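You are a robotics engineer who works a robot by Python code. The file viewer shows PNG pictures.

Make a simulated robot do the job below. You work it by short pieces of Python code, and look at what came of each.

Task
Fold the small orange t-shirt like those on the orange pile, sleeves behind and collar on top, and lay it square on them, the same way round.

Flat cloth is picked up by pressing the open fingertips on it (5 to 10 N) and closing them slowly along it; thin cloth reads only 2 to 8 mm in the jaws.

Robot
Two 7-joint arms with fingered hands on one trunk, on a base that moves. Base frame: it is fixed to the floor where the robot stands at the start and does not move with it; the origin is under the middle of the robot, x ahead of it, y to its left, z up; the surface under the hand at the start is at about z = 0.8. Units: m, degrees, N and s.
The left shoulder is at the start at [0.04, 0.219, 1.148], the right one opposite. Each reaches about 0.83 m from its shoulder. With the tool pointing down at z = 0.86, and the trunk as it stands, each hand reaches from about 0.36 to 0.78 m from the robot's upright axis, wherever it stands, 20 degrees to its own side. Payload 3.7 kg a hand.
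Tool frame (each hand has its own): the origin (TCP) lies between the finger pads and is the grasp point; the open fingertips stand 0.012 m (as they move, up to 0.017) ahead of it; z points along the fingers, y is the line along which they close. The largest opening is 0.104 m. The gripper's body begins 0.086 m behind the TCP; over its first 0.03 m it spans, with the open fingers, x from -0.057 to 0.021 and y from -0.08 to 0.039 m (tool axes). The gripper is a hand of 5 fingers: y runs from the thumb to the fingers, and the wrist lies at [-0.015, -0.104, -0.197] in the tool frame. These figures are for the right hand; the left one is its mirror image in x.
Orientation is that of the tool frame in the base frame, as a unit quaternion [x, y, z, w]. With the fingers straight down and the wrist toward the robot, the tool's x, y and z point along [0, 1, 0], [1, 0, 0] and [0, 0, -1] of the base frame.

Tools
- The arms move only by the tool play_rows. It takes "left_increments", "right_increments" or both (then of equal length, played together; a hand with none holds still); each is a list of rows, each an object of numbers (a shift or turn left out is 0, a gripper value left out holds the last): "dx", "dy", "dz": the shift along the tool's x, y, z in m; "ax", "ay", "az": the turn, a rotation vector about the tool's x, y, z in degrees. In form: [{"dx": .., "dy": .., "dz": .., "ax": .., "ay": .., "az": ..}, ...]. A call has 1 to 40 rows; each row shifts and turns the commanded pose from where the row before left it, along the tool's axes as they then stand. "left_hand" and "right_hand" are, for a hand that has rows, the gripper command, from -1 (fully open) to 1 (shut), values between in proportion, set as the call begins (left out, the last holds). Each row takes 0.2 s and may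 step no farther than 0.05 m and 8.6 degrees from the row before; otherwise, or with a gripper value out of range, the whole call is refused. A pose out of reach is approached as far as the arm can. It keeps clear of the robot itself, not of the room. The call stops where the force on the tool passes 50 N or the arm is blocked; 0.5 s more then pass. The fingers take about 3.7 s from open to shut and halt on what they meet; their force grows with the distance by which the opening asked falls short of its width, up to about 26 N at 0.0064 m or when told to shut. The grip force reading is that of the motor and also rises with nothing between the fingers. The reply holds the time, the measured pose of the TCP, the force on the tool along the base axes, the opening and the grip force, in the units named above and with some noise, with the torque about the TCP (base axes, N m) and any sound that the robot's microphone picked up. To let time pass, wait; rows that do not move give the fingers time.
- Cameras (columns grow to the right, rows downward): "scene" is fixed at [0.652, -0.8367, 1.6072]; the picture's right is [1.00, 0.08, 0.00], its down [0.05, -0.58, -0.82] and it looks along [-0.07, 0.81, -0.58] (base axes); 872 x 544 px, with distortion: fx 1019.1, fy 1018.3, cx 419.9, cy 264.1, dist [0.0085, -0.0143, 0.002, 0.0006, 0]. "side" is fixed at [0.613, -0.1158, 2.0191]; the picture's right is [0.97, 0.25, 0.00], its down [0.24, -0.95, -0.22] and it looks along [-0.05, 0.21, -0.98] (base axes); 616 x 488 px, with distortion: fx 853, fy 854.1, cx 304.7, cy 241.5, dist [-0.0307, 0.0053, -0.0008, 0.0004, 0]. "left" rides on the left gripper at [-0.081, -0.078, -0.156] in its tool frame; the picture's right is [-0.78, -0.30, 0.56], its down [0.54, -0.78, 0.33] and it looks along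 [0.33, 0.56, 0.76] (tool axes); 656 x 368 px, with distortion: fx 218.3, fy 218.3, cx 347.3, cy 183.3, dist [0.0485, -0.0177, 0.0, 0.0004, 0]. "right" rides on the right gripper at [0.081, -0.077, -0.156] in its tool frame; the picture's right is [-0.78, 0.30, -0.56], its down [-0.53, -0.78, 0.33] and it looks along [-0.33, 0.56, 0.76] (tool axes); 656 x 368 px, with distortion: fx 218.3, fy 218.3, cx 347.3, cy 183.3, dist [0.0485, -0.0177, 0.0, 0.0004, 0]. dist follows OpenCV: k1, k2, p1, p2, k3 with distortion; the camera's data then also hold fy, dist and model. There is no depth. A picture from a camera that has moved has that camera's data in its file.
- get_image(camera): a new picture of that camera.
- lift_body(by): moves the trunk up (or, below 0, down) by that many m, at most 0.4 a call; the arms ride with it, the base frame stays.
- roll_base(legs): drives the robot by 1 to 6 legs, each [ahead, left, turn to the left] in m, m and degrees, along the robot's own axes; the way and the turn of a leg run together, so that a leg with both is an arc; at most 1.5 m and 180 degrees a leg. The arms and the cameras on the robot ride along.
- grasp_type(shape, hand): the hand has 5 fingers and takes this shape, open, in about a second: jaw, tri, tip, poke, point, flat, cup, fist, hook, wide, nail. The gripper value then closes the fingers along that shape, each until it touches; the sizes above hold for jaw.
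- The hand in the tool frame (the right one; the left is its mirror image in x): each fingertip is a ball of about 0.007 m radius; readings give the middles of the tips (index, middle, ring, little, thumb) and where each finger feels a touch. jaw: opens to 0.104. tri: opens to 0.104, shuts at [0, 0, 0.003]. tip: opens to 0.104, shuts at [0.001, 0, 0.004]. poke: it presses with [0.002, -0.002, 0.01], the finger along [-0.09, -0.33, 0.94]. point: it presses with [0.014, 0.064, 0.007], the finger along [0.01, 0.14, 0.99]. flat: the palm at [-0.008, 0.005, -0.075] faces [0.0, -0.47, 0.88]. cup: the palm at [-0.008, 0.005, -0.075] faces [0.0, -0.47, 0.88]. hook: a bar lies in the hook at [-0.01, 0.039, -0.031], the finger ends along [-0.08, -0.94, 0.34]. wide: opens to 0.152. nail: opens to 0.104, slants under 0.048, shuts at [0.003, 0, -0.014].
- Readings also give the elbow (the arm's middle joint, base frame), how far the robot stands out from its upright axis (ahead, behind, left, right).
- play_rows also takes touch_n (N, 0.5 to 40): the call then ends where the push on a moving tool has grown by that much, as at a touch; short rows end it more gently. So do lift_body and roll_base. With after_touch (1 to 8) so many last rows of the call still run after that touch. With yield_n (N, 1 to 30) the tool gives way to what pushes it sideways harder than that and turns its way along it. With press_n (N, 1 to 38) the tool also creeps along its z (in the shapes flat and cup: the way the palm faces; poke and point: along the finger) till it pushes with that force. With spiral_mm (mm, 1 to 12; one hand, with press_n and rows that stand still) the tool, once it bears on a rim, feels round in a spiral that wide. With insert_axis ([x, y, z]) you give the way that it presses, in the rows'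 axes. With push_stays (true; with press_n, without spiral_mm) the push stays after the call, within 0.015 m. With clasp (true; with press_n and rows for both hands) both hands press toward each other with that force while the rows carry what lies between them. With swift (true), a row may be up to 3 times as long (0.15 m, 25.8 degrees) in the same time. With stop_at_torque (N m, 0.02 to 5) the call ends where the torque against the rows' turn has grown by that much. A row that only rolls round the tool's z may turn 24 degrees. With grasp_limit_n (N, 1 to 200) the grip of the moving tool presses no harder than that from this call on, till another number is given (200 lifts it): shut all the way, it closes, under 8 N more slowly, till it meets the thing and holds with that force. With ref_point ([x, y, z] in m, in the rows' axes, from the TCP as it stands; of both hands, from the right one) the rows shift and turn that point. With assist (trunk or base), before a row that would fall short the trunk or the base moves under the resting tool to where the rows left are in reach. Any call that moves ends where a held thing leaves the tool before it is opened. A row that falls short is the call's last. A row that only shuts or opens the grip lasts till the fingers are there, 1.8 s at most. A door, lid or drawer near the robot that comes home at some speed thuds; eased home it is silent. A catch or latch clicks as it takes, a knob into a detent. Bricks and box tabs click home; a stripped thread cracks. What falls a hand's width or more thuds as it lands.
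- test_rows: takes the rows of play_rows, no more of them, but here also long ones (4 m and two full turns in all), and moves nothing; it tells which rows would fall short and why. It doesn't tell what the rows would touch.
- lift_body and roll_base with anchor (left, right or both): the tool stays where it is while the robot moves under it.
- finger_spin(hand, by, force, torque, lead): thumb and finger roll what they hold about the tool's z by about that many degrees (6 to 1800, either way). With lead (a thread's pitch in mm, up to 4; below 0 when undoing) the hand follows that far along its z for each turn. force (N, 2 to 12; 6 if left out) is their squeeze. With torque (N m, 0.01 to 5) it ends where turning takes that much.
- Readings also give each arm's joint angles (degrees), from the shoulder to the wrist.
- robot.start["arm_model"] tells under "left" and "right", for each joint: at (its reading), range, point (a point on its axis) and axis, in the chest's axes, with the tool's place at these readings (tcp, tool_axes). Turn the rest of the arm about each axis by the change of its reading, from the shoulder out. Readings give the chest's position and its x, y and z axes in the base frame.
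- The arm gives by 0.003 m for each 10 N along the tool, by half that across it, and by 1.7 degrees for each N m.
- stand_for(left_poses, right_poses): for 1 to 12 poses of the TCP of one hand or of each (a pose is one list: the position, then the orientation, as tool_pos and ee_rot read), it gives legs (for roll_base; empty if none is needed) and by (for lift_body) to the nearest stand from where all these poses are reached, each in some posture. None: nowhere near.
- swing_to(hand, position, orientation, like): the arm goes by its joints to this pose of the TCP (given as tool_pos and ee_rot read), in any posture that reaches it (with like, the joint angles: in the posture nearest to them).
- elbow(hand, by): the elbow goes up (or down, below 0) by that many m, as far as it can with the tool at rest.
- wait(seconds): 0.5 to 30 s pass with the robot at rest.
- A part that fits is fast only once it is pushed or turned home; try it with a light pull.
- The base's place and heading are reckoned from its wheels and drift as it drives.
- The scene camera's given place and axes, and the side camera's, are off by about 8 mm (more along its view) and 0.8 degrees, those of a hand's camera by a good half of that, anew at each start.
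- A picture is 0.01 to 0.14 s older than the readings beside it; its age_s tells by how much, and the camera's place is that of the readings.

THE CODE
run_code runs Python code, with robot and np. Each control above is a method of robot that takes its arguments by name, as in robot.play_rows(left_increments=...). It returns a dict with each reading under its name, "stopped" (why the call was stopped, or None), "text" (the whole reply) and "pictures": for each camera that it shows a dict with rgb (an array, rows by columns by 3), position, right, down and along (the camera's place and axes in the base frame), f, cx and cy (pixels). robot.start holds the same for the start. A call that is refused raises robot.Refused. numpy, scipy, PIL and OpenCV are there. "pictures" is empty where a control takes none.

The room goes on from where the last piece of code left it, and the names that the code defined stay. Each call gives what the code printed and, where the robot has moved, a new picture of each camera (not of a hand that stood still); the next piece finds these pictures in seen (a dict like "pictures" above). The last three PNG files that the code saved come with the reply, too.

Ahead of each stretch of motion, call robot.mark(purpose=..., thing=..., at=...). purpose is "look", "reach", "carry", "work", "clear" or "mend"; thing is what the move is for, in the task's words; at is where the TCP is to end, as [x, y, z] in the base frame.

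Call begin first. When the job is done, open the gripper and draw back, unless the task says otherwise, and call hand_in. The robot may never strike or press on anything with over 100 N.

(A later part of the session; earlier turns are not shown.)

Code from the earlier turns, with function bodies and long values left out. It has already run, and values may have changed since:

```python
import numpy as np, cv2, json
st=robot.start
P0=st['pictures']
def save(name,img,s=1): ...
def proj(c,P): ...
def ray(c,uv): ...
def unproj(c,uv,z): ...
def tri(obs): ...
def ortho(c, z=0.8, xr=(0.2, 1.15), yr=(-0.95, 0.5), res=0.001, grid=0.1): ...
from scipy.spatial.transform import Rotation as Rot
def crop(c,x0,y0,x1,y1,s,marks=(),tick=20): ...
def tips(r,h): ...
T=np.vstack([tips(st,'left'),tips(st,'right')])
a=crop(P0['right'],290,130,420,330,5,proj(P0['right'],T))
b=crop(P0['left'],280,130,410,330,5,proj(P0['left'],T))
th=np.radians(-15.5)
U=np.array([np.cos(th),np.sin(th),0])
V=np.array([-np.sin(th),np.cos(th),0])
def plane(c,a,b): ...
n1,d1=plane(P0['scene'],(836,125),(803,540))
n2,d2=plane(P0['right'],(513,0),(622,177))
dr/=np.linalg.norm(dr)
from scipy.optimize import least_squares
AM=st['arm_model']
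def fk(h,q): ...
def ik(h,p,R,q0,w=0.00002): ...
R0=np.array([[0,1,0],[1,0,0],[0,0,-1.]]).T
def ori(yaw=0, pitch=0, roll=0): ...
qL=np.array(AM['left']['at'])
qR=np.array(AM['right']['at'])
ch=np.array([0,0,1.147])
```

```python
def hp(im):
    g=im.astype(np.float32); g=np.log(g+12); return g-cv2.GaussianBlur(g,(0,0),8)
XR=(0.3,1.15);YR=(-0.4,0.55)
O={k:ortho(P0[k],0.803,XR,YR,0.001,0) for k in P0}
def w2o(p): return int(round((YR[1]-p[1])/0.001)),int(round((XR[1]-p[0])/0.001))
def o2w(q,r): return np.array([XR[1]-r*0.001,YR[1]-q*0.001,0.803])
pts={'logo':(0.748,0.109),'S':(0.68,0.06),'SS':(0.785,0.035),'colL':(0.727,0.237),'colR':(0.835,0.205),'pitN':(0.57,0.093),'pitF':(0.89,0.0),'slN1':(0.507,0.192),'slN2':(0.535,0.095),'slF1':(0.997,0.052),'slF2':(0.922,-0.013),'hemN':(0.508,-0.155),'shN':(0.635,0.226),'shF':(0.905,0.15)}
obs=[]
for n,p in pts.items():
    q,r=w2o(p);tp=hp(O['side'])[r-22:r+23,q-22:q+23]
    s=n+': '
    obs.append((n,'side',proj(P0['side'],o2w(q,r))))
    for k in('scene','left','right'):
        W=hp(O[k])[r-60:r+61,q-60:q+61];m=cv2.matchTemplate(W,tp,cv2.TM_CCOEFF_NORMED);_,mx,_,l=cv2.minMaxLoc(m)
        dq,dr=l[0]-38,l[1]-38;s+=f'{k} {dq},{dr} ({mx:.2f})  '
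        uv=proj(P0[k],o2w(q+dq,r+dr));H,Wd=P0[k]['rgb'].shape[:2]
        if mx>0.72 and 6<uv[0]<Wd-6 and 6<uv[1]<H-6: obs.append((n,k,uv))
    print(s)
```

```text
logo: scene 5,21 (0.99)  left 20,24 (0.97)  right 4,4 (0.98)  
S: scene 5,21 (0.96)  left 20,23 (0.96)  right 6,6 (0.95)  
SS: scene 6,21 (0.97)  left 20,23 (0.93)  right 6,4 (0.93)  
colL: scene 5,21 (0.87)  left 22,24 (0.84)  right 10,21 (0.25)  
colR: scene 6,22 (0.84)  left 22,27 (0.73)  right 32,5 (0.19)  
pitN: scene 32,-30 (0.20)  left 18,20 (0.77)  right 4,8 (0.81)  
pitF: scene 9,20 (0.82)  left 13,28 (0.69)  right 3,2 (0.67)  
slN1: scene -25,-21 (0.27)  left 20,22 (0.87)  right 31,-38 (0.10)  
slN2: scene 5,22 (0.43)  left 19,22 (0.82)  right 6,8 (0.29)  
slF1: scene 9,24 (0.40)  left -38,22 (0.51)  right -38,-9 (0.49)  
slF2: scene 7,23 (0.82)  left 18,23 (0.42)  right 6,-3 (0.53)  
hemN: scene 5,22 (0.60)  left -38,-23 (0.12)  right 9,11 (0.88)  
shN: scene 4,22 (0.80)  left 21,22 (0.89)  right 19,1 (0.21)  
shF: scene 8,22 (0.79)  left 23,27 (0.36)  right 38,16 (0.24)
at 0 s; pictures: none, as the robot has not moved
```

```python
def adj(c,x):
    # x: translation (camera axes), rotation (camera axes, rad)
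    B=np.array([c['right'],c['down'],c['along']]).T
    B2=B@Rot.from_rotvec(x[3:]).as_matrix();d=dict(c)
    d['position']=c['position']+B@x[:3];d['right'],d['down'],d['along']=B2.T;return d
TL=tips(st,'left');TR=tips(st,'right')
anch=[('right',TR[0],(356.5,168.5),2),('right',TR[1],(369,177),2),('right',TR[2],(383.5,184),2),('right',TR[4],(318,300),4),
('left',TL[0],(340.5,170.5),2),('left',TL[1],(327.8,179.5),2),('left',TL[2],(313.5,185.8),2),('left',TL[4],(380.5,303),4),
('scene',TL[4],(312.5,114.5),4),('scene',TL[0],(411.5,123),4),('scene',TR[4],(285,367),5),
('side',TL[0],(343,133.5),4),('side',TL[4],(248.5,106),4)]
obs2=obs+[('tc','side',np.array((355.5,52.5))),('tc','scene',np.array((406.5,201.5)))]
names=list(pts)+['tc'];cams=['side','scene','left','right']
sig={'side':(.008,.014),'scene':(.008,.014),'left':(.004,.009),'right':(.004,.009)}
def res(x):
    C={k:adj(P0[k],x[6*i:6*i+6]) for i,k in enumerate(cams)};z=x[24];Pp={n:np.r_[x[25+2*i:27+2*i],z-(0.004 if n=='tc' else 0)] for i,n in enumerate(names)}
    r=[]
    for n,k,uv in obs2: r+=list((proj(C[k],Pp[n])-uv)/(0.8 if k in('side','scene') else 0.6))
    for k,p,uv,s in anch: r+=list((proj(C[k],p)-uv)/s)
    for i,k in enumerate(cams): r+=list(x[6*i:6*i+3]/sig[k][0])+list(x[6*i+3:6*i+6]/sig[k][1])
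    r.append((z-0.804)/0.02);return np.array(r)
x0=np.r_[np.zeros(24),0.803,np.array(list(pts.values())+[(0.54,0.45)]).ravel()]
s=least_squares(res,x0,loss='soft_l1');x=s.x
CAL={k:x[6*i:6*i+6] for i,k in enumerate(cams)}
for k in cams: print(k,(CAL[k][:3]*1000).round(1),np.degrees(CAL[k][3:]).round(2))
print('z',x[24],'rms',np.sqrt(np.mean(s.fun**2)))
def cal(pics,k): return adj(pics[k],CAL[k])
TH=-15.5
def setTH(t):
    global TH,U,V
    TH=t;th=np.radians(t);U=np.array([np.cos(th),np.sin(th),0]);V=np.array([-np.sin(th),np.cos(th),0])
def W(u,v,z): return u*U+v*V+np.array([0,0,z])
def UV(p): p=np.asarray(p);return np.stack([p@U,p@V,p[...,2]],-1)
def orthoT(c,z=0.803,ur=(0.35,1.05),vr=(-0.55,0.62),res=0.0008,grid=0.05,alpha=.25):
    us=np.arange(ur[1],ur[0],-res);vs=np.arange(vr[1],vr[0],-res);Vv,Uu=np.meshgrid(vs,us)
    Pw=Uu[...,None]*U+Vv[...,None]*V+np.array([0,0,z]);uv=proj(c,Pw).astype(np.float32)
    im=cv2.remap(c['rgb'],uv[...,0],uv[...,1],cv2.INTER_CUBIC).copy()
    if grid:
        ov=im.copy();tx=[]
        for x in np.arange(np.ceil(ur[0]/grid)*grid,ur[1],grid):
            r=int(round((ur[1]-x)/res));cv2.line(ov,(0,r),(im.shape[1],r),(0,255,255),1);tx.append(('%.2f'%x,(2,r-2)))
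        for y in np.arange(np.ceil(vr[0]/grid)*grid,vr[1],grid):
            q=int(round((vr[1]-y)/res));cv2.line(ov,(q,0),(q,im.shape[0]),(0,255,255),1);tx.append(('%.2f'%y,(q+2,12)))
        im=cv2.addWeighted(im,1-alpha,ov,alpha,0)
        for t,p in tx: cv2.putText(im,t,p,0,0.42,(0,255,255),1)
    return im
save('o1.png',orthoT(cal(P0,'side'),x[24]));save('o2.png',orthoT(cal(P0,'right'),x[24]))
```

```text
side [-1.6  2.6 -0. ] [-0.37 -0.86 -0.22]
scene [-0.6  0.6  1.1] [-0.34  0.16 -0.67]
left [-1.7  0.5  1.3] [ 0.07 -0.56 -0.45]
right [0.5 0.4 3.1] [-0.59  0.   -1.14]
z 0.8033868742029673 rms 0.4609706931280608
at 0 s; pictures: o1.png, o2.png
```

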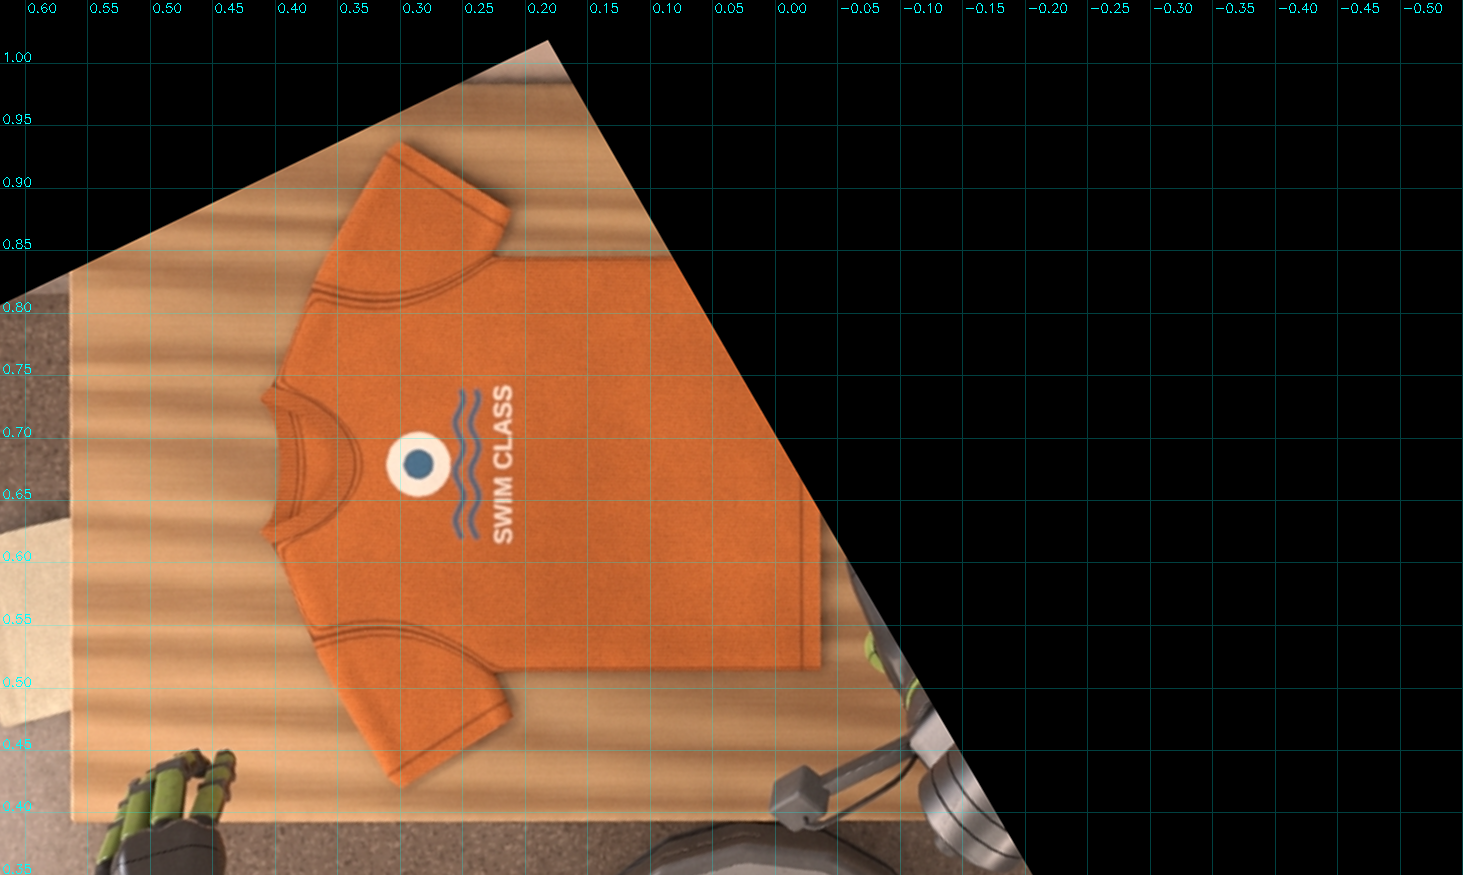

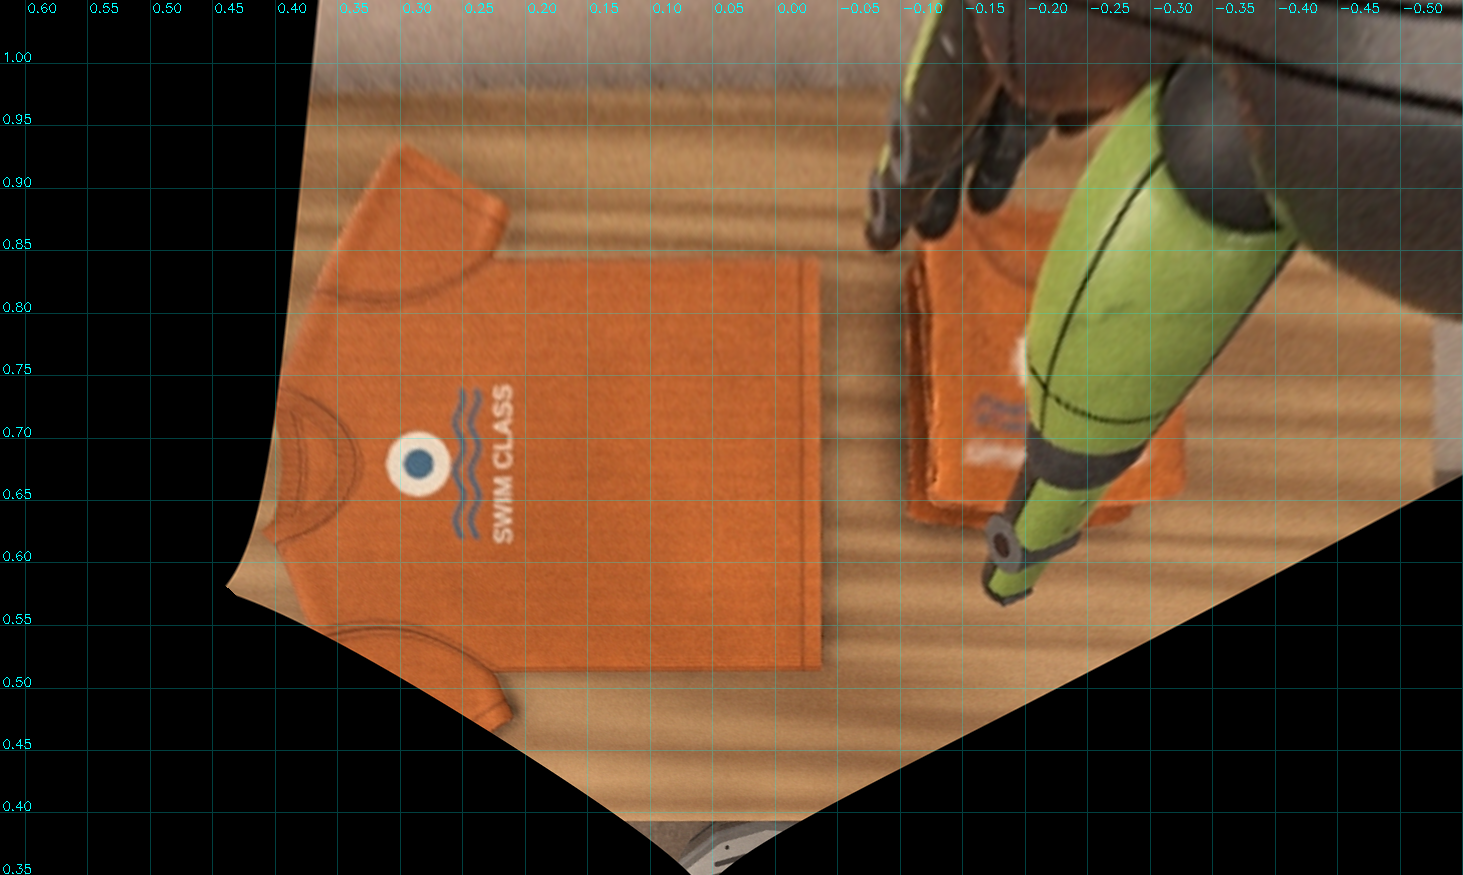

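```python
robot.mark(purpose="reach",thing="small orange t-shirt",at=W(0.55,-0.21,1.047).tolist())
r=robot.roll_base(legs=[[0,0,-15.7]])
print(r['text'])
P1={k:robot.get_image(camera=k)['pictures'][k] for k in cams}
save('o1.png',orthoT(cal(P1,'right'),0.803,(0.55,1.0),(-0.45,0.15),0.0005,0.05))
save('o2.png',crop(P1['right'],200,40,400,240,5))
```

```text
clock: 1.5
left_tool_pos: [0.5406, 0.0817, 1.0449]
left_ee_rot: [0.8, 0.6, -0.001, -0.003]
left_ft_force: [-0.3, 0.2, 0.1]
left_moment: [-0.01, -0.03, 0.0]
left_width: 0.1036
left_finger_force: 0.1
left_shape: jaw
left_fingertips: [[-0.0054, 0.058, 0.0031], [0.0108, 0.059, 0.0039], [0.0279, 0.0598, 0.0001], [0.0428, 0.0575, -0.0187], [-0.0007, -0.0594, 0.0015]]
left_joint angles: [69.5, 47.9, -43.6, 114.4, 57.4, -101.3, 47.6]
left_elbow: [0.3671, 0.3579, 1.083]
right_tool_pos: [0.471, -0.353, 1.0467]
right_ee_rot: [0.8, 0.6, 0.002, 0.0]
right_ft_force: [0.2, -0.1, 0.3]
right_moment: [0.01, 0.05, 0.01]
right_width: 0.1037
right_finger_force: 0.1
right_shape: jaw
right_fingertips: [[0.0062, 0.0584, 0.0024], [-0.011, 0.0583, 0.0043], [-0.0275, 0.059, 0.0], [-0.0426, 0.0564, -0.0186], [0.0, -0.0587, 0.0018]]
right_joint angles: [72.1, 40.2, -45.9, 102.4, -128.0, 98.7, -136.6]
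right_elbow: [0.1591, -0.475, 1.0841]
trunk travel left (down, up): [-0.385, 0.087]
robot x, y, heading: [0.004, -0.0007, -16.3]
stands out: [0.62, 0.35, 0.53, 0.49]
chest position: [0.0029, -0.0001, 1.1473]
chest axes: [[0.9612, -0.2758, -0.0024], [0.2758, 0.9612, -0.0006], [0.0024, -0.0001, 1.0]]
at 1 s; pictures: scene, right, left, side, o1.png, o2.png
```

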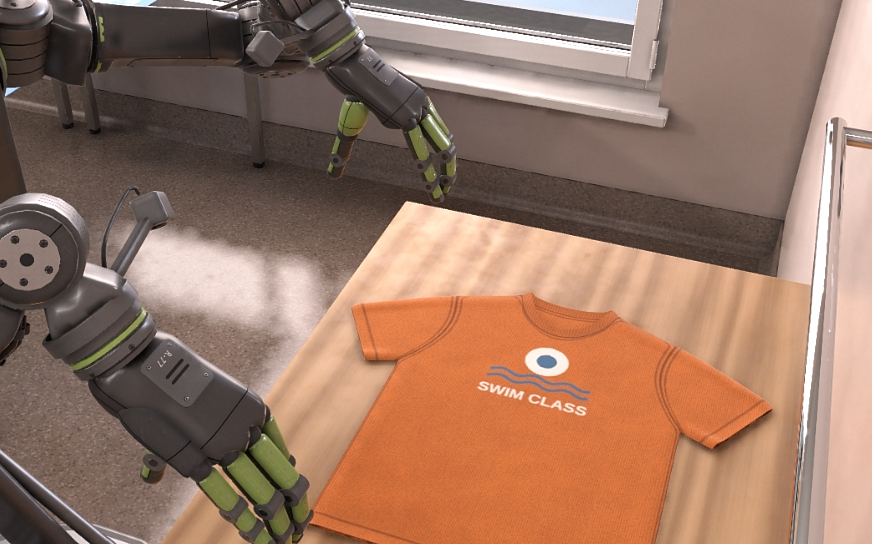

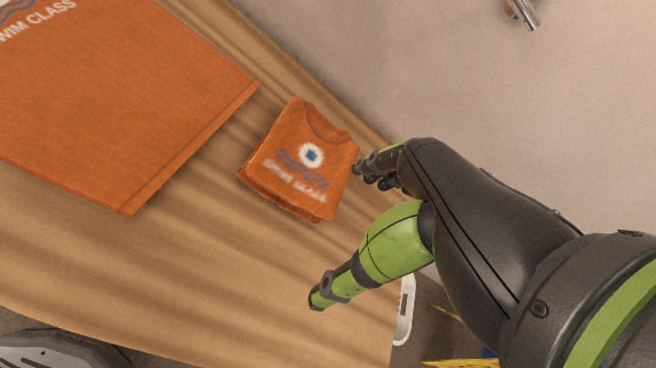

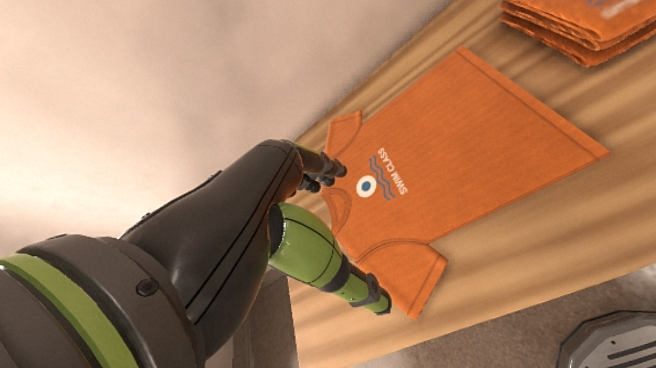

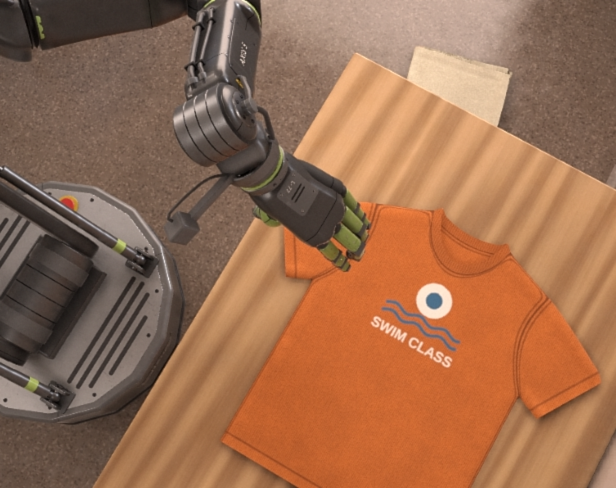

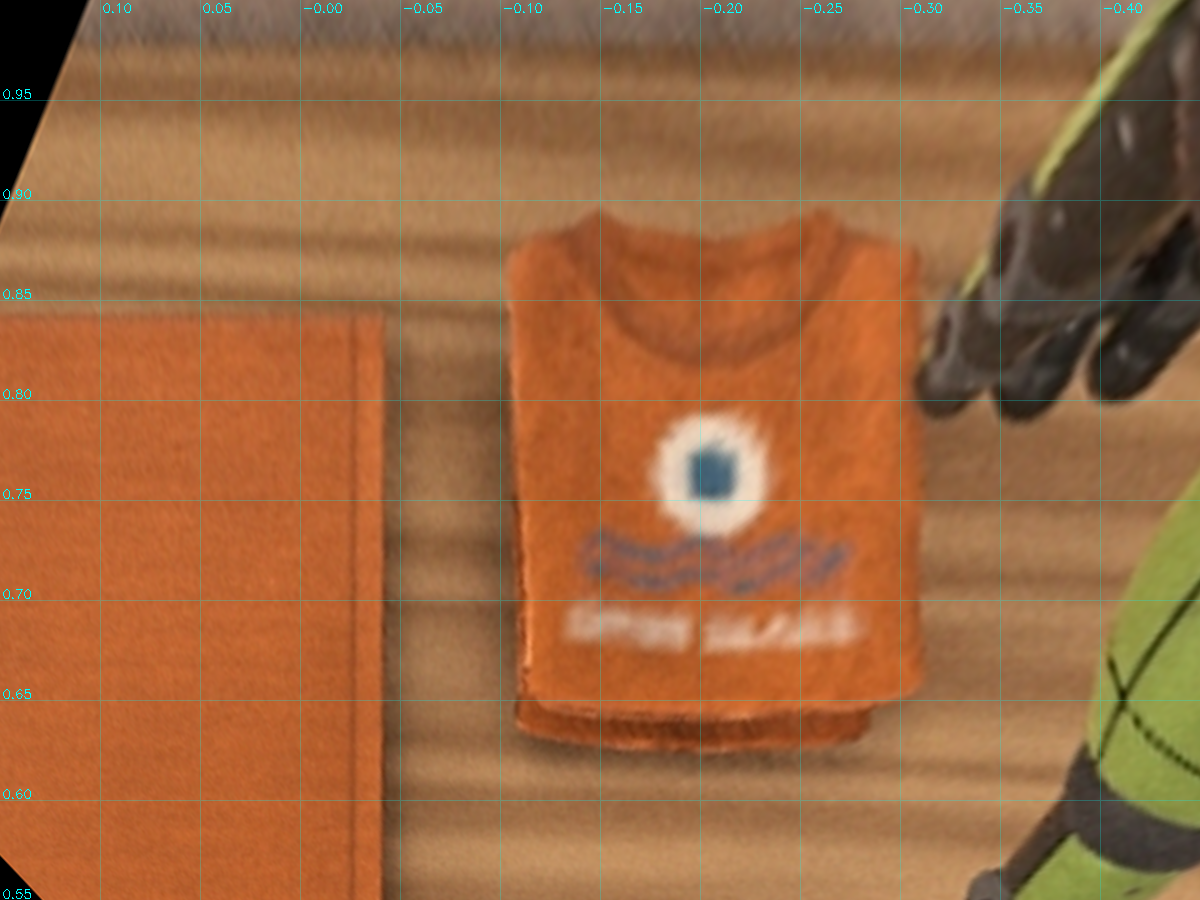

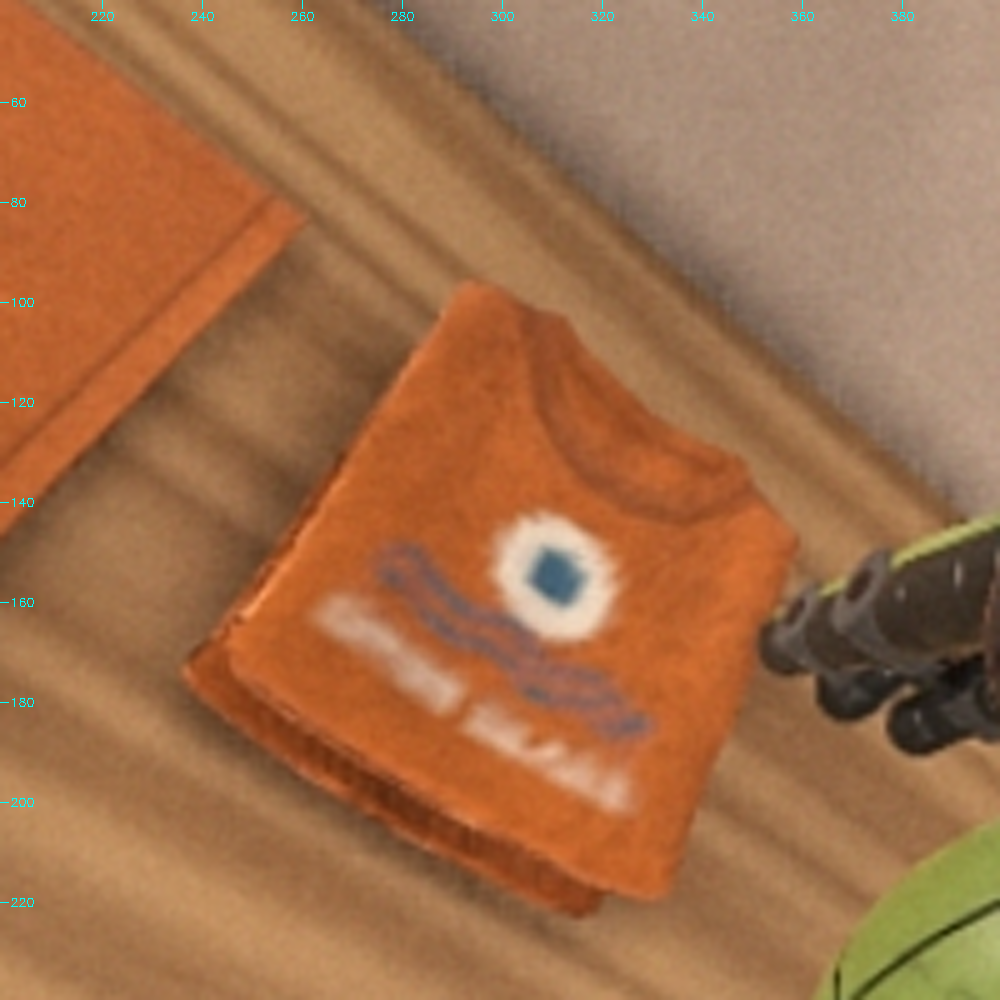

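```python
save('a.png',crop(P1['left'],480,0,656,90,7))
ims=[]
for z in (0.83,0.84,0.85):
    ims.append(np.vstack([orthoT(cal(p,k),z,(0.59,0.9),(-0.33,-0.07),0.0006,0.05) for p,k in((P0,'right'),(P1,'right'),(P1,'left'))]))
save('b.png',np.hstack(ims))
save('c.png',crop(P1['right'],370,250,520,368,6))
```

```text
at 1 s; pictures: a.png, b.png, c.png
```

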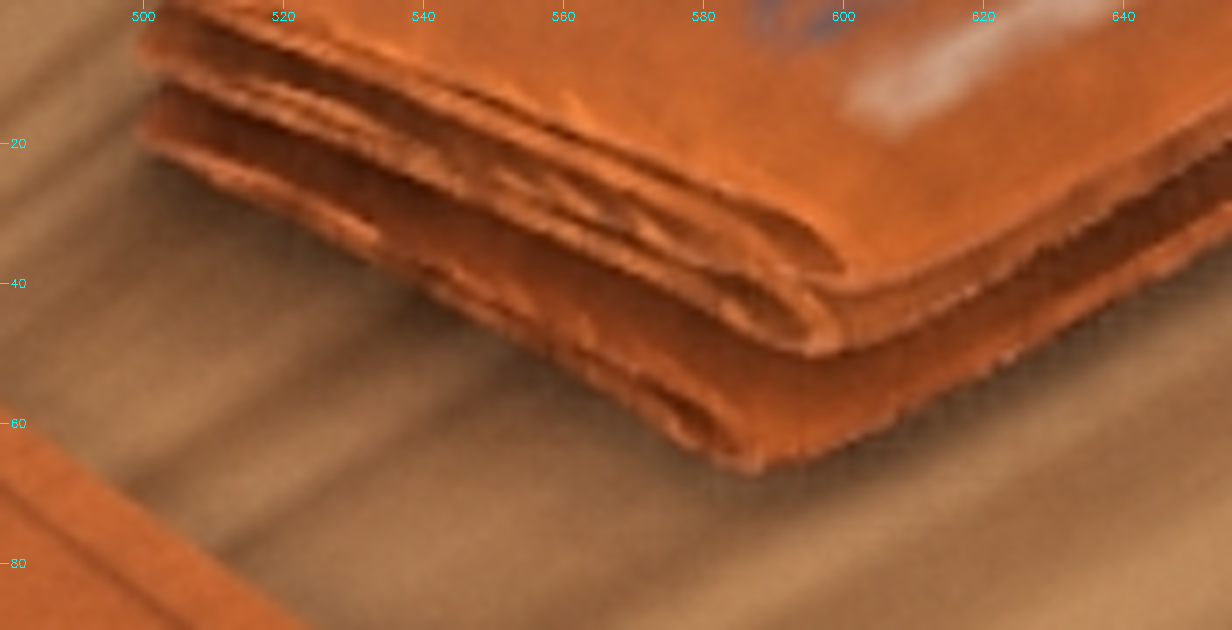

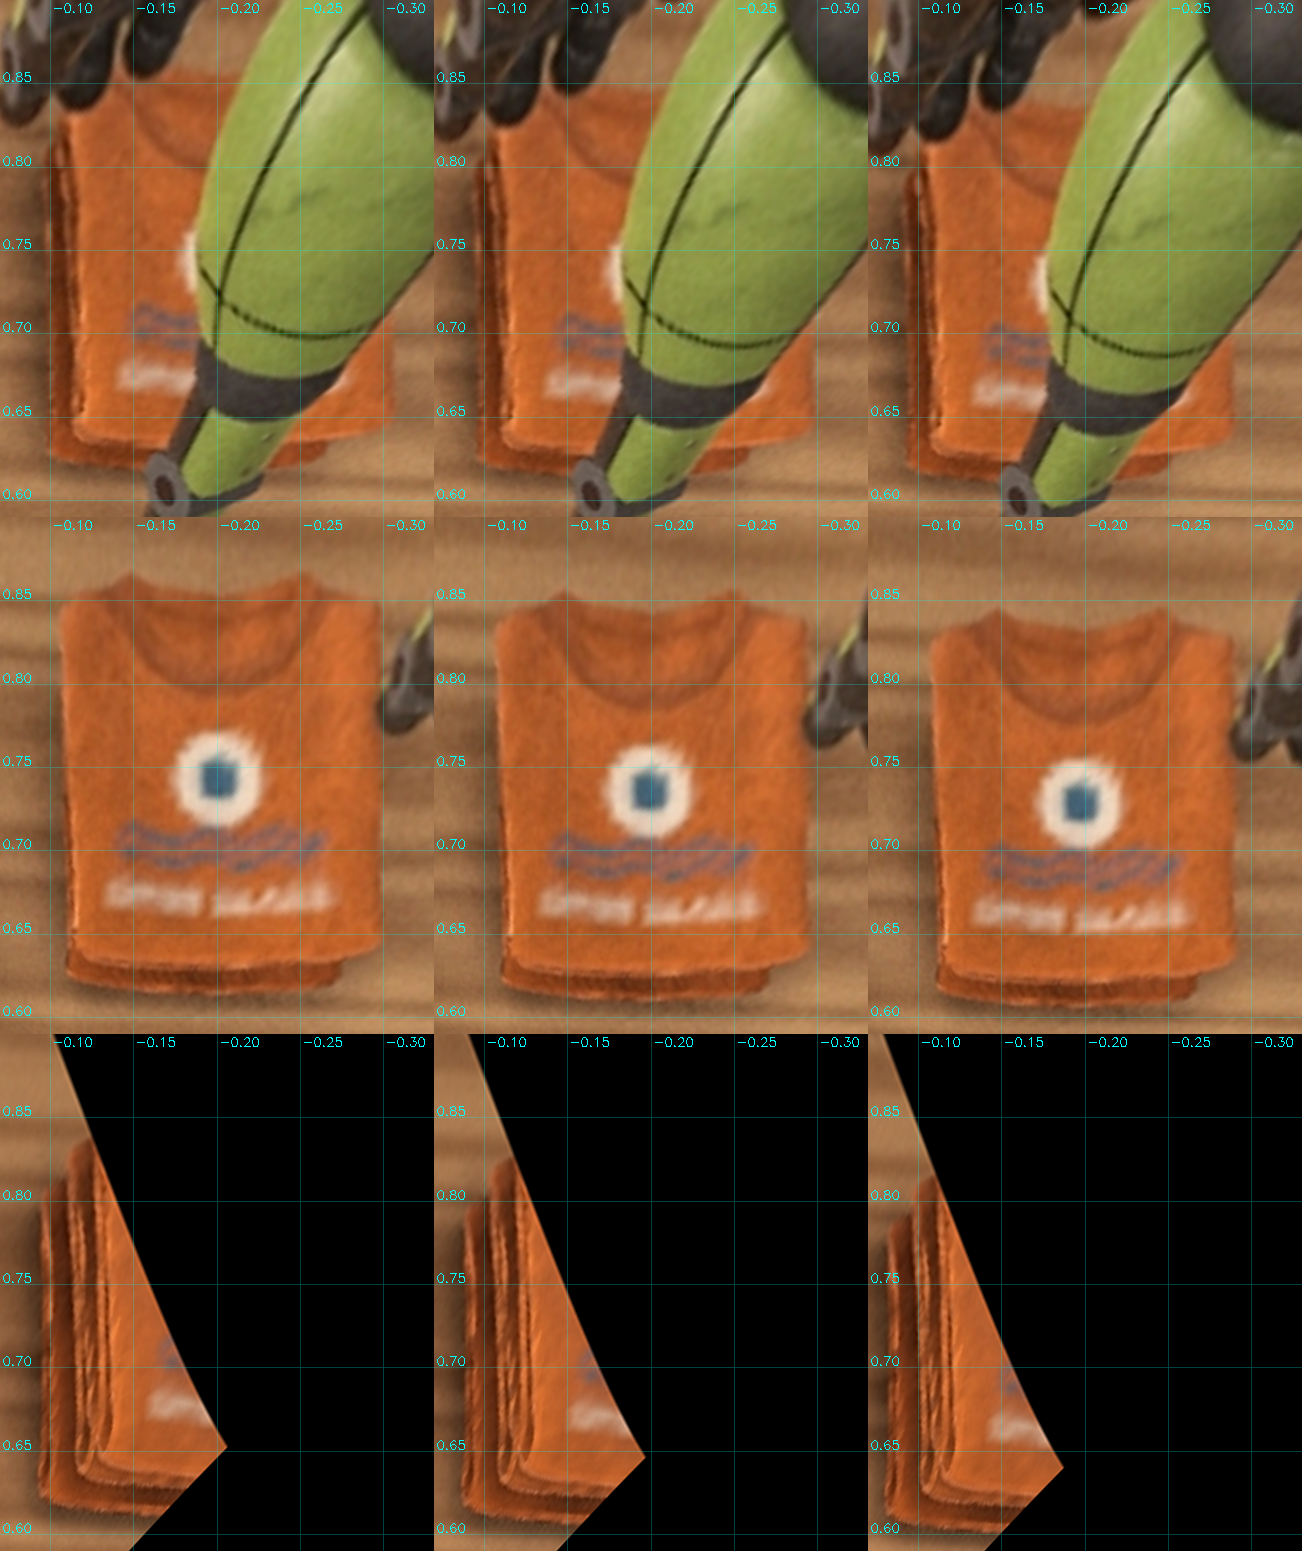

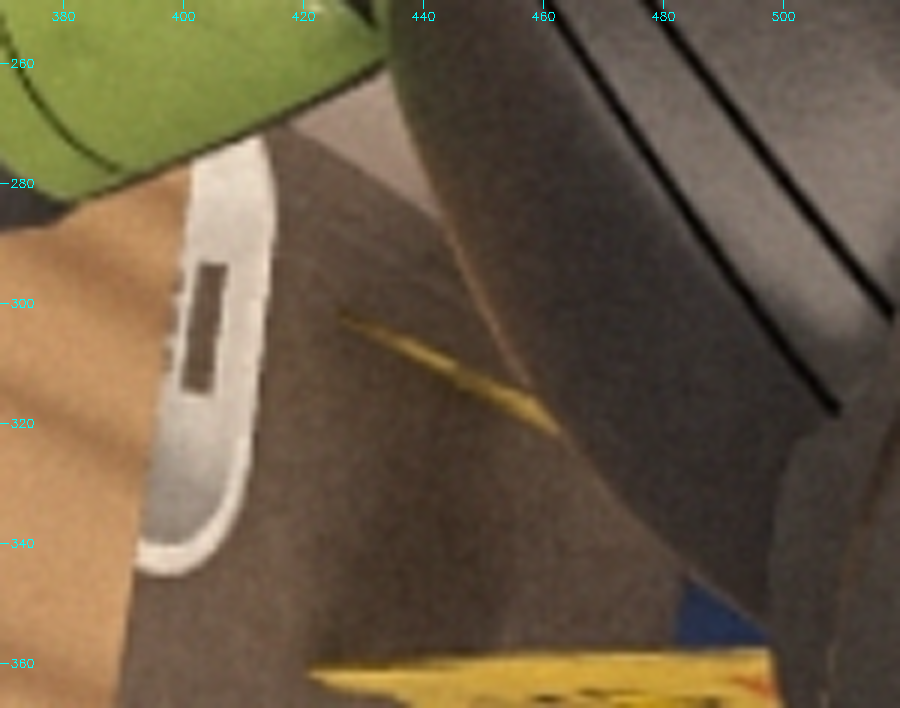

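```python
robot.mark(purpose="reach",thing="small orange t-shirt",at=W(0.55,-0.04,1.047).tolist())
r=robot.roll_base(legs=[[0,0.175,0.8]])
print(r['text'])
P2={k:robot.get_image(camera=k)['pictures'][k] for k in cams}
def chest(r): return np.array(r['chest position']),np.array(r['chest axes'])
# wrist posture of the right arm: path check for a swing to the mirrored posture of the left
q0=np.array(r['right_joint angles'])
q1,e=ik('right',np.array([0.585,-0.19,0.89-1.147]),ori(),np.array([50,40,-55,95,35,-72,50.]));print(q1.round(),e)
a=fk('right',q0)[0];b=fk('right',q1)[0]
for s in np.linspace(0,1,11):
    p=fk('right',q0+(q1-q0)*s)[0];t=np.clip((p-a)@(b-a)/((b-a)@(b-a)),0,1);print(round(s,1),(p+[0,0,1.147]).round(3),np.linalg.norm(p-a-t*(b-a)).round(3))
```

```text
clock: 3.5
left_tool_pos: [0.5876, 0.2601, 1.0446]
left_ee_rot: [0.796, 0.605, -0.002, -0.003]
left_ft_force: [0.1, 0.1, 0.3]
left_moment: [0.0, 0.04, 0.0]
left_width: 0.1036
left_finger_force: 0.1
left_shape: jaw
left_fingertips: [[-0.0054, 0.058, 0.0031], [0.0108, 0.059, 0.0039], [0.0279, 0.0598, 0.0001], [0.0428, 0.0575, -0.0187], [-0.0007, -0.0594, 0.0015]]
left_joint angles: [69.4, 48.0, -43.6, 114.4, 57.4, -101.3, 47.6]
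left_elbow: [0.4098, 0.5329, 1.0831]
right_tool_pos: [0.5239, -0.176, 1.0468]
right_ee_rot: [0.796, 0.605, 0.002, 0.0]
right_ft_force: [-0.1, -0.2, 0.0]
right_moment: [0.02, -0.01, 0.02]
right_width: 0.1037
right_finger_force: 0.1
right_shape: jaw
right_fingertips: [[0.0062, 0.0584, 0.0024], [-0.011, 0.0583, 0.0043], [-0.0275, 0.059, 0.0], [-0.0426, 0.0564, -0.0186], [0.0, -0.0587, 0.0018]]
right_joint angles: [72.2, 40.2, -45.9, 102.4, -128.0, 98.7, -136.6]
right_elbow: [0.213, -0.3031, 1.0841]
trunk travel left (down, up): [-0.385, 0.087]
robot x, y, heading: [0.0508, 0.1733, -15.1]
stands out: [0.62, 0.35, 0.53, 0.49]
chest position: [0.0512, 0.1705, 1.1472]
chest axes: [[0.9648, -0.2629, -0.0024], [0.2629, 0.9648, -0.0011], [0.0026, 0.0005, 1.0]]
[ 58.  37. -55.  93.  39. -79.  45.] 2.3602568768499416e-06
0.0 [ 0.545 -0.211  1.05 ] 0.0
0.1 [ 0.537 -0.111  1.061] 0.1
0.2 [ 0.519 -0.036  1.11 ] 0.186
0.3 [ 0.515 -0.004  1.182] 0.247
0.4 [ 0.539 -0.016  1.247] 0.277
0.5 [ 0.59  -0.06   1.275] 0.274
0.6 [ 0.649 -0.115  1.25 ] 0.244
0.7 [ 0.69  -0.163  1.175] 0.197
0.8 [ 0.695 -0.19   1.073] 0.152
0.9 [ 0.658 -0.197  0.97 ] 0.09
1.0 [ 0.585 -0.19   0.89 ] 0.0
at 4 s; pictures: scene, right, left, side
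```

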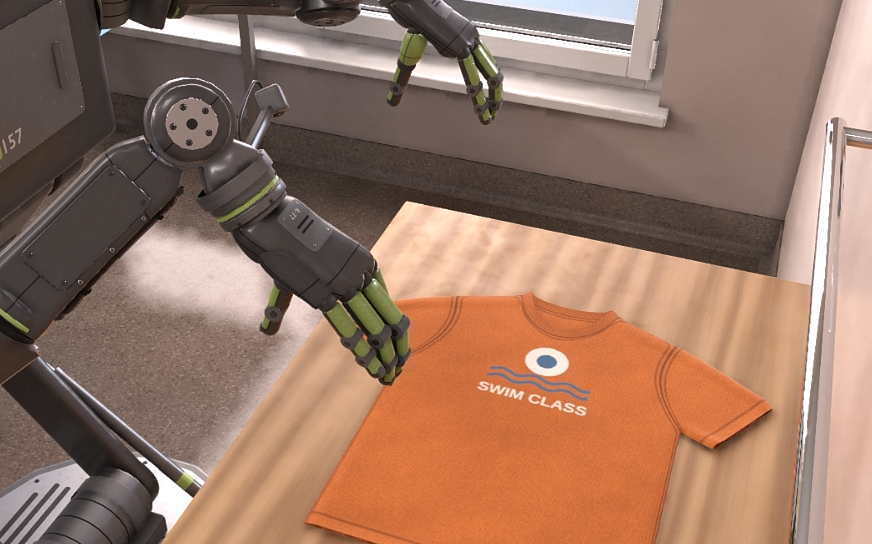

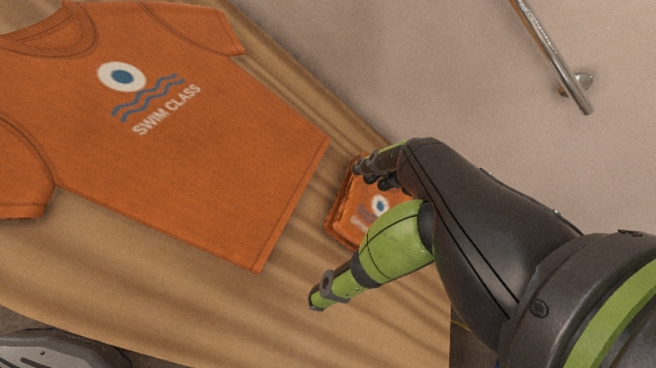

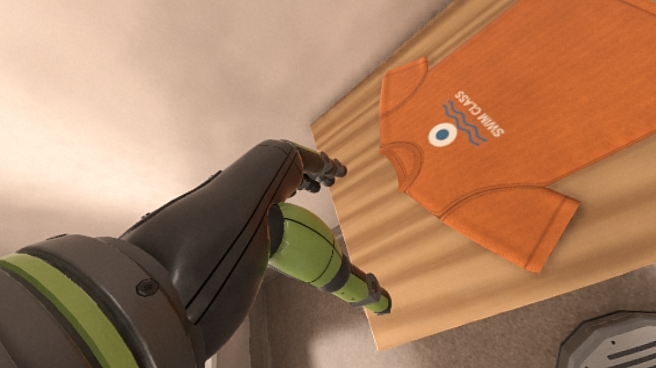

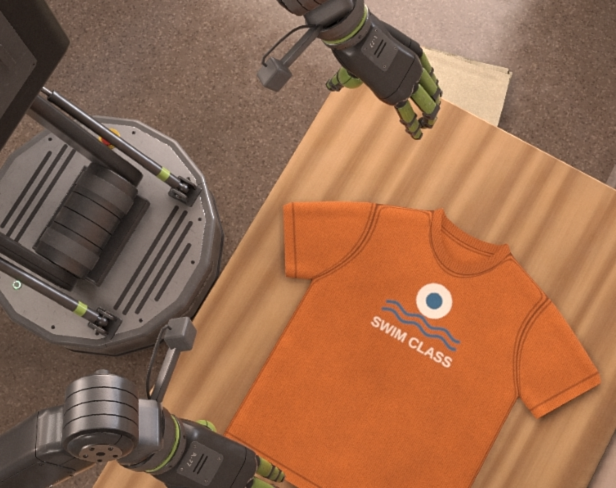

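```python
def drift(ph,pf,z=0.8034,hands=('left','right'),ptsUV=None,thr=0.75,verbose=True):
    # told = true + offset; returns offsets found at patches
    ur=(0.36,1.0);vr=(-0.15,0.6);res_=0.001
    A=hp(orthoT(cal(pf,'side'),z,ur,vr,res_,0));out=[]
    for h in hands:
        B=hp(orthoT(cal(ph,h),z,ur,vr,res_,0))
        for (u,v) in ptsUV:
            r_=int(round((ur[1]-u)/res_));q=int(round((vr[1]-v)/res_))
            tp=A[r_-22:r_+23,q-22:q+23];Wn=B[r_-47:r_+48,q-47:q+48]
            if Wn.shape!=(95,95): continue
            m=cv2.matchTemplate(Wn,tp,cv2.TM_CCOEFF_NORMED);_,mx,_,l=cv2.minMaxLoc(m)
            if mx>thr:
                out.append((u,v,-(l[1]-25)*res_,-(l[0]-25)*res_))
                if verbose: print(h,u,v,'du,dv mm',-(l[1]-25),-(l[0]-25),round(mx,2))
    return np.array(out)
FP=[(0.679,0.285),(0.625,0.225),(0.735,0.225),(0.625,0.40),(0.735,0.40),(0.515,0.225),(0.845,0.225),(0.54,0.365),(0.52,-0.03),(0.43,0.30),(0.48,0.215)]
d=drift(P2,P1,ptsUV=FP)
```

```text
at 4 s; pictures: none, as the robot has not moved
```

```python
d=drift(P2,P0,ptsUV=FP,thr=0)
save('o1.png',orthoT(cal(P2,'right'),0.8034));save('o2.png',orthoT(cal(P2,'left'),0.8034))
```

```text
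at 4 s; pictures: o1.png, o2.png
```

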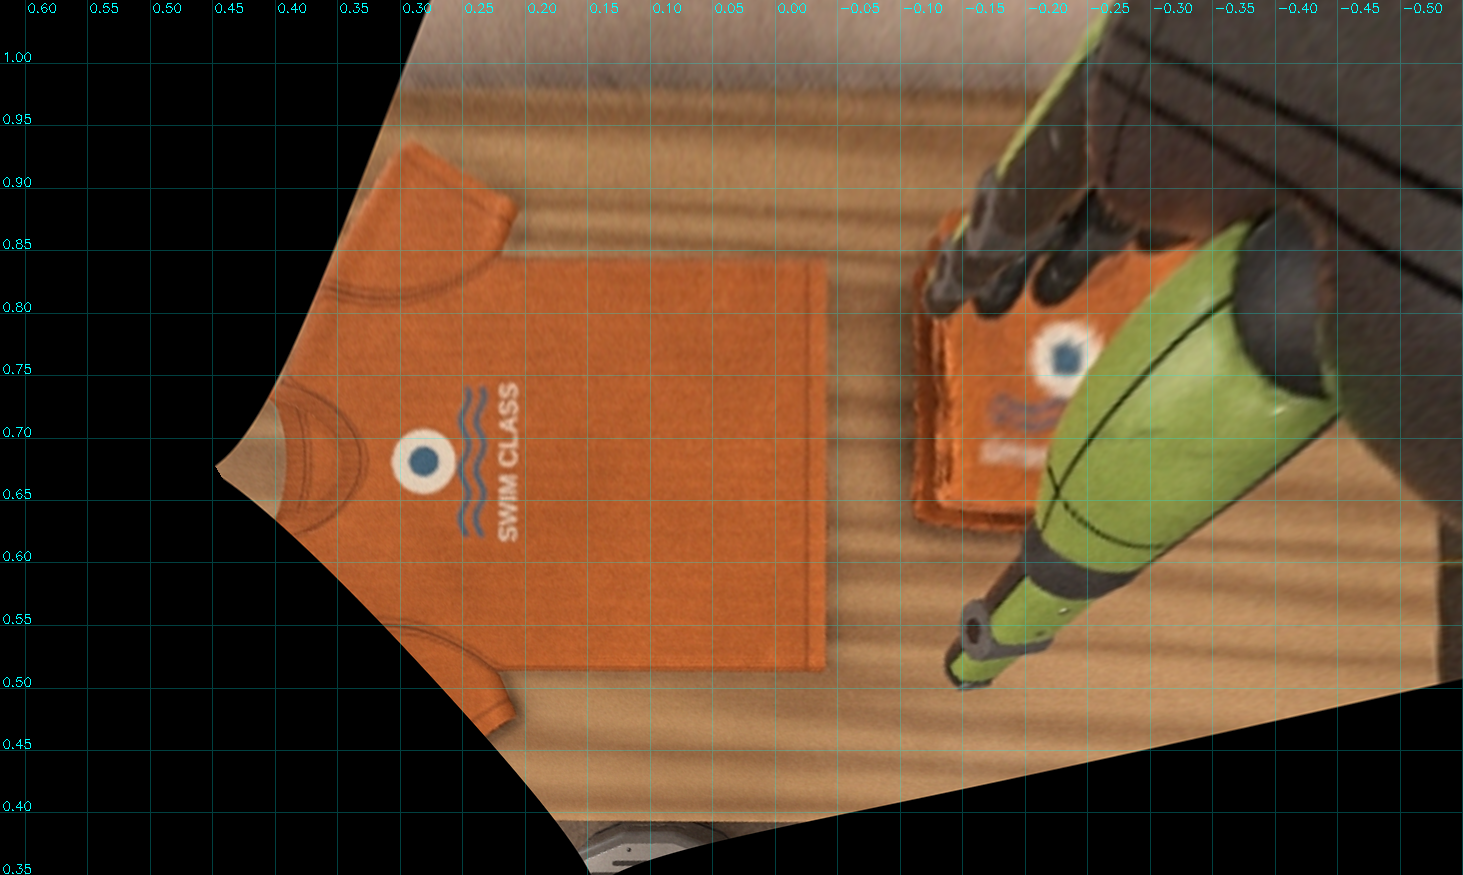

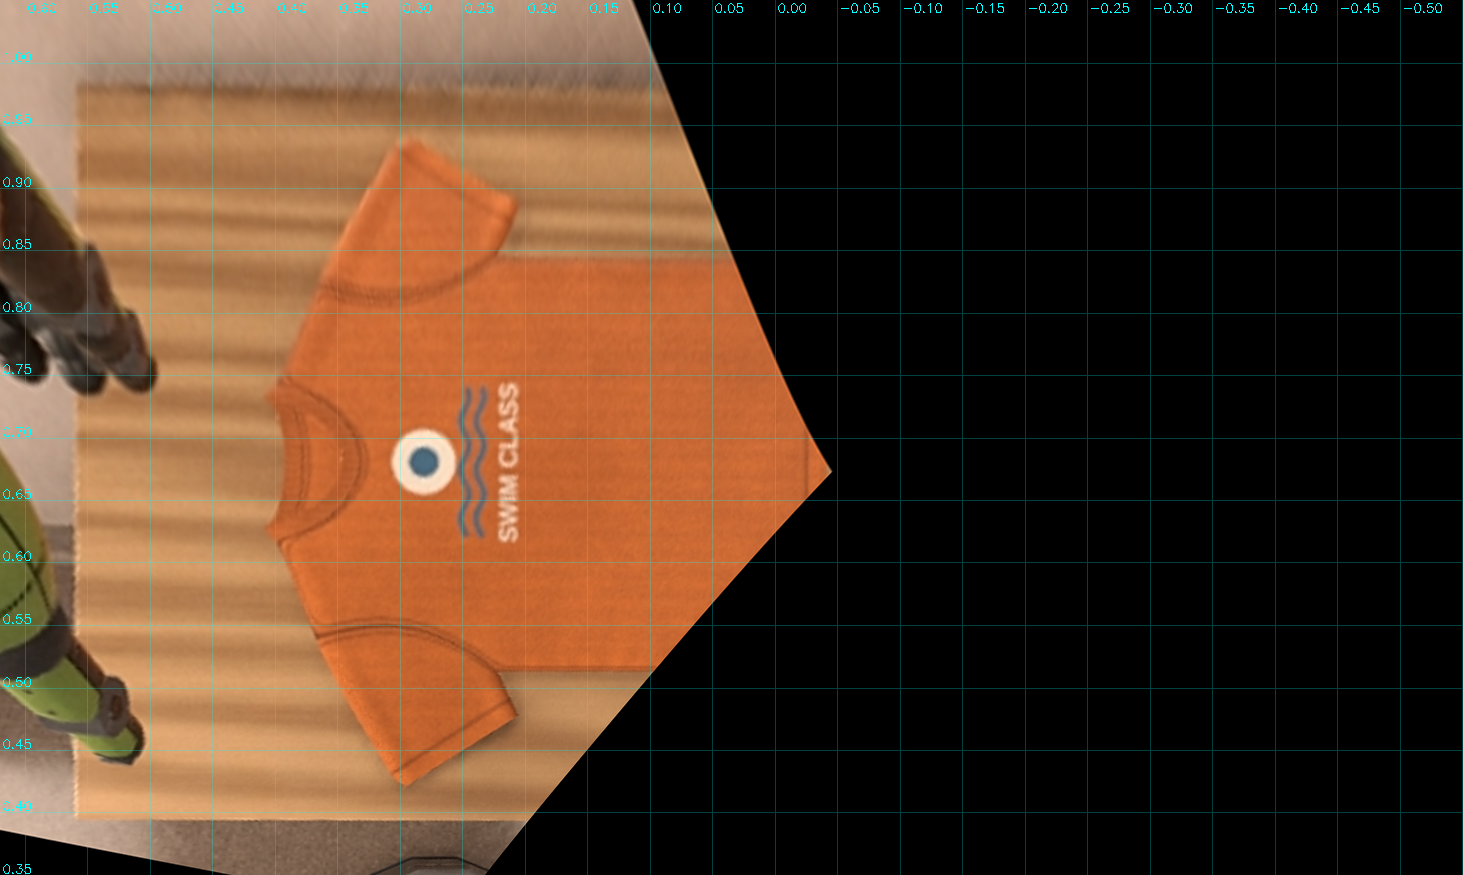

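```python
def OT(yaw=0,pitch=0,roll=0): return ori(TH+yaw,pitch,roll)
def quat(R): return Rot.from_matrix(R).as_quat().tolist()
LAST={'r':r}
def show(r,keys=('tool_pos','ft_force','width','finger_force','joint angles')):
    LAST['r']=r
    print('t',r['clock'],'stopped',r['stopped'])
    for h in('left','right'):
        R=Rot.from_quat(r[h+'_ee_rot']).as_matrix();e=Rot.from_matrix(ori(TH).T@R)
        M=Rot.from_euler('z',-TH,degrees=True).as_matrix()@R@R0.T;a=Rot.from_matrix(M).as_euler('ZYX',degrees=True)
        print(h,'uvz',UV(r[h+'_tool_pos']).round(4),'ypr',np.round([a[0],-a[1],a[2]],1),'F',UV(r[h+'_ft_force']).round(1),'w',r[h+'_width'],'gf',r[h+'_finger_force'],'q',np.round(r[h+'_joint angles']).astype(int).tolist())
tgt=W(0.585,-0.015,0.89)
robot.mark(purpose="reach",thing="small orange t-shirt",at=tgt.tolist())
try:
    r=robot.swing_to(hand='right',position=tgt.tolist(),orientation=quat(OT()),like=q1.tolist());show(r);print(r['text'])
except robot.Refused as e: print('refused',e)
```

```text
t 9.3 stopped None
left uvz [0.4966 0.4062 1.0451] ypr [-0.  -0.3  0.1] F [0.  0.  0.1] w 0.1036 gf 0.0 q [69, 48, -44, 114, 57, -101, 48]
right uvz [ 0.585  -0.0147  0.8897] ypr [ 0.2  0.3 -0. ] F [ 0.3 -0.2  0.1] w 0.1037 gf 0.0 q [57, 38, -54, 96, 39, -79, 45]
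clock: 9.3
left_tool_pos: [0.5871, 0.2587, 1.0451]
left_ee_rot: [0.796, 0.605, -0.001, -0.003]
left_ft_force: [0.0, 0.0, 0.1]
left_moment: [0.0, 0.01, 0.0]
left_width: 0.1036
left_finger_force: 0.0
left_shape: jaw
left_fingertips: [[-0.0054, 0.058, 0.0031], [0.0108, 0.059, 0.0039], [0.0279, 0.0598, 0.0001], [0.0428, 0.0575, -0.0187], [-0.0007, -0.0594, 0.0015]]
left_joint angles: [69.3, 48.0, -43.6, 114.4, 57.3, -101.2, 47.7]
left_elbow: [0.4102, 0.5329, 1.0838]
right_tool_pos: [0.5598, -0.1705, 0.8897]
right_ee_rot: [0.795, 0.607, 0.001, 0.002]
right_ft_force: [0.2, -0.3, 0.1]
right_moment: [0.04, 0.03, 0.02]
right_width: 0.1037
right_finger_force: 0.0
right_shape: jaw
right_fingertips: [[0.0062, 0.0584, 0.0024], [-0.011, 0.0583, 0.0043], [-0.0275, 0.059, 0.0], [-0.0426, 0.0564, -0.0186], [0.0, -0.0587, 0.0018]]
right_joint angles: [57.0, 37.8, -53.5, 95.6, 38.6, -79.0, 44.8]
right_elbow: [0.198, -0.2859, 1.017]
trunk travel left (down, up): [-0.385, 0.087]
robot x, y, heading: [0.0508, 0.1733, -15.2]
stands out: [0.66, 0.35, 0.53, 0.48]
chest position: [0.0505, 0.1696, 1.1482]
chest axes: [[0.9648, -0.2631, -0.0024], [0.2631, 0.9648, -0.0003], [0.0024, -0.0004, 1.0]]
at 9 s; pictures: scene, right, side
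```

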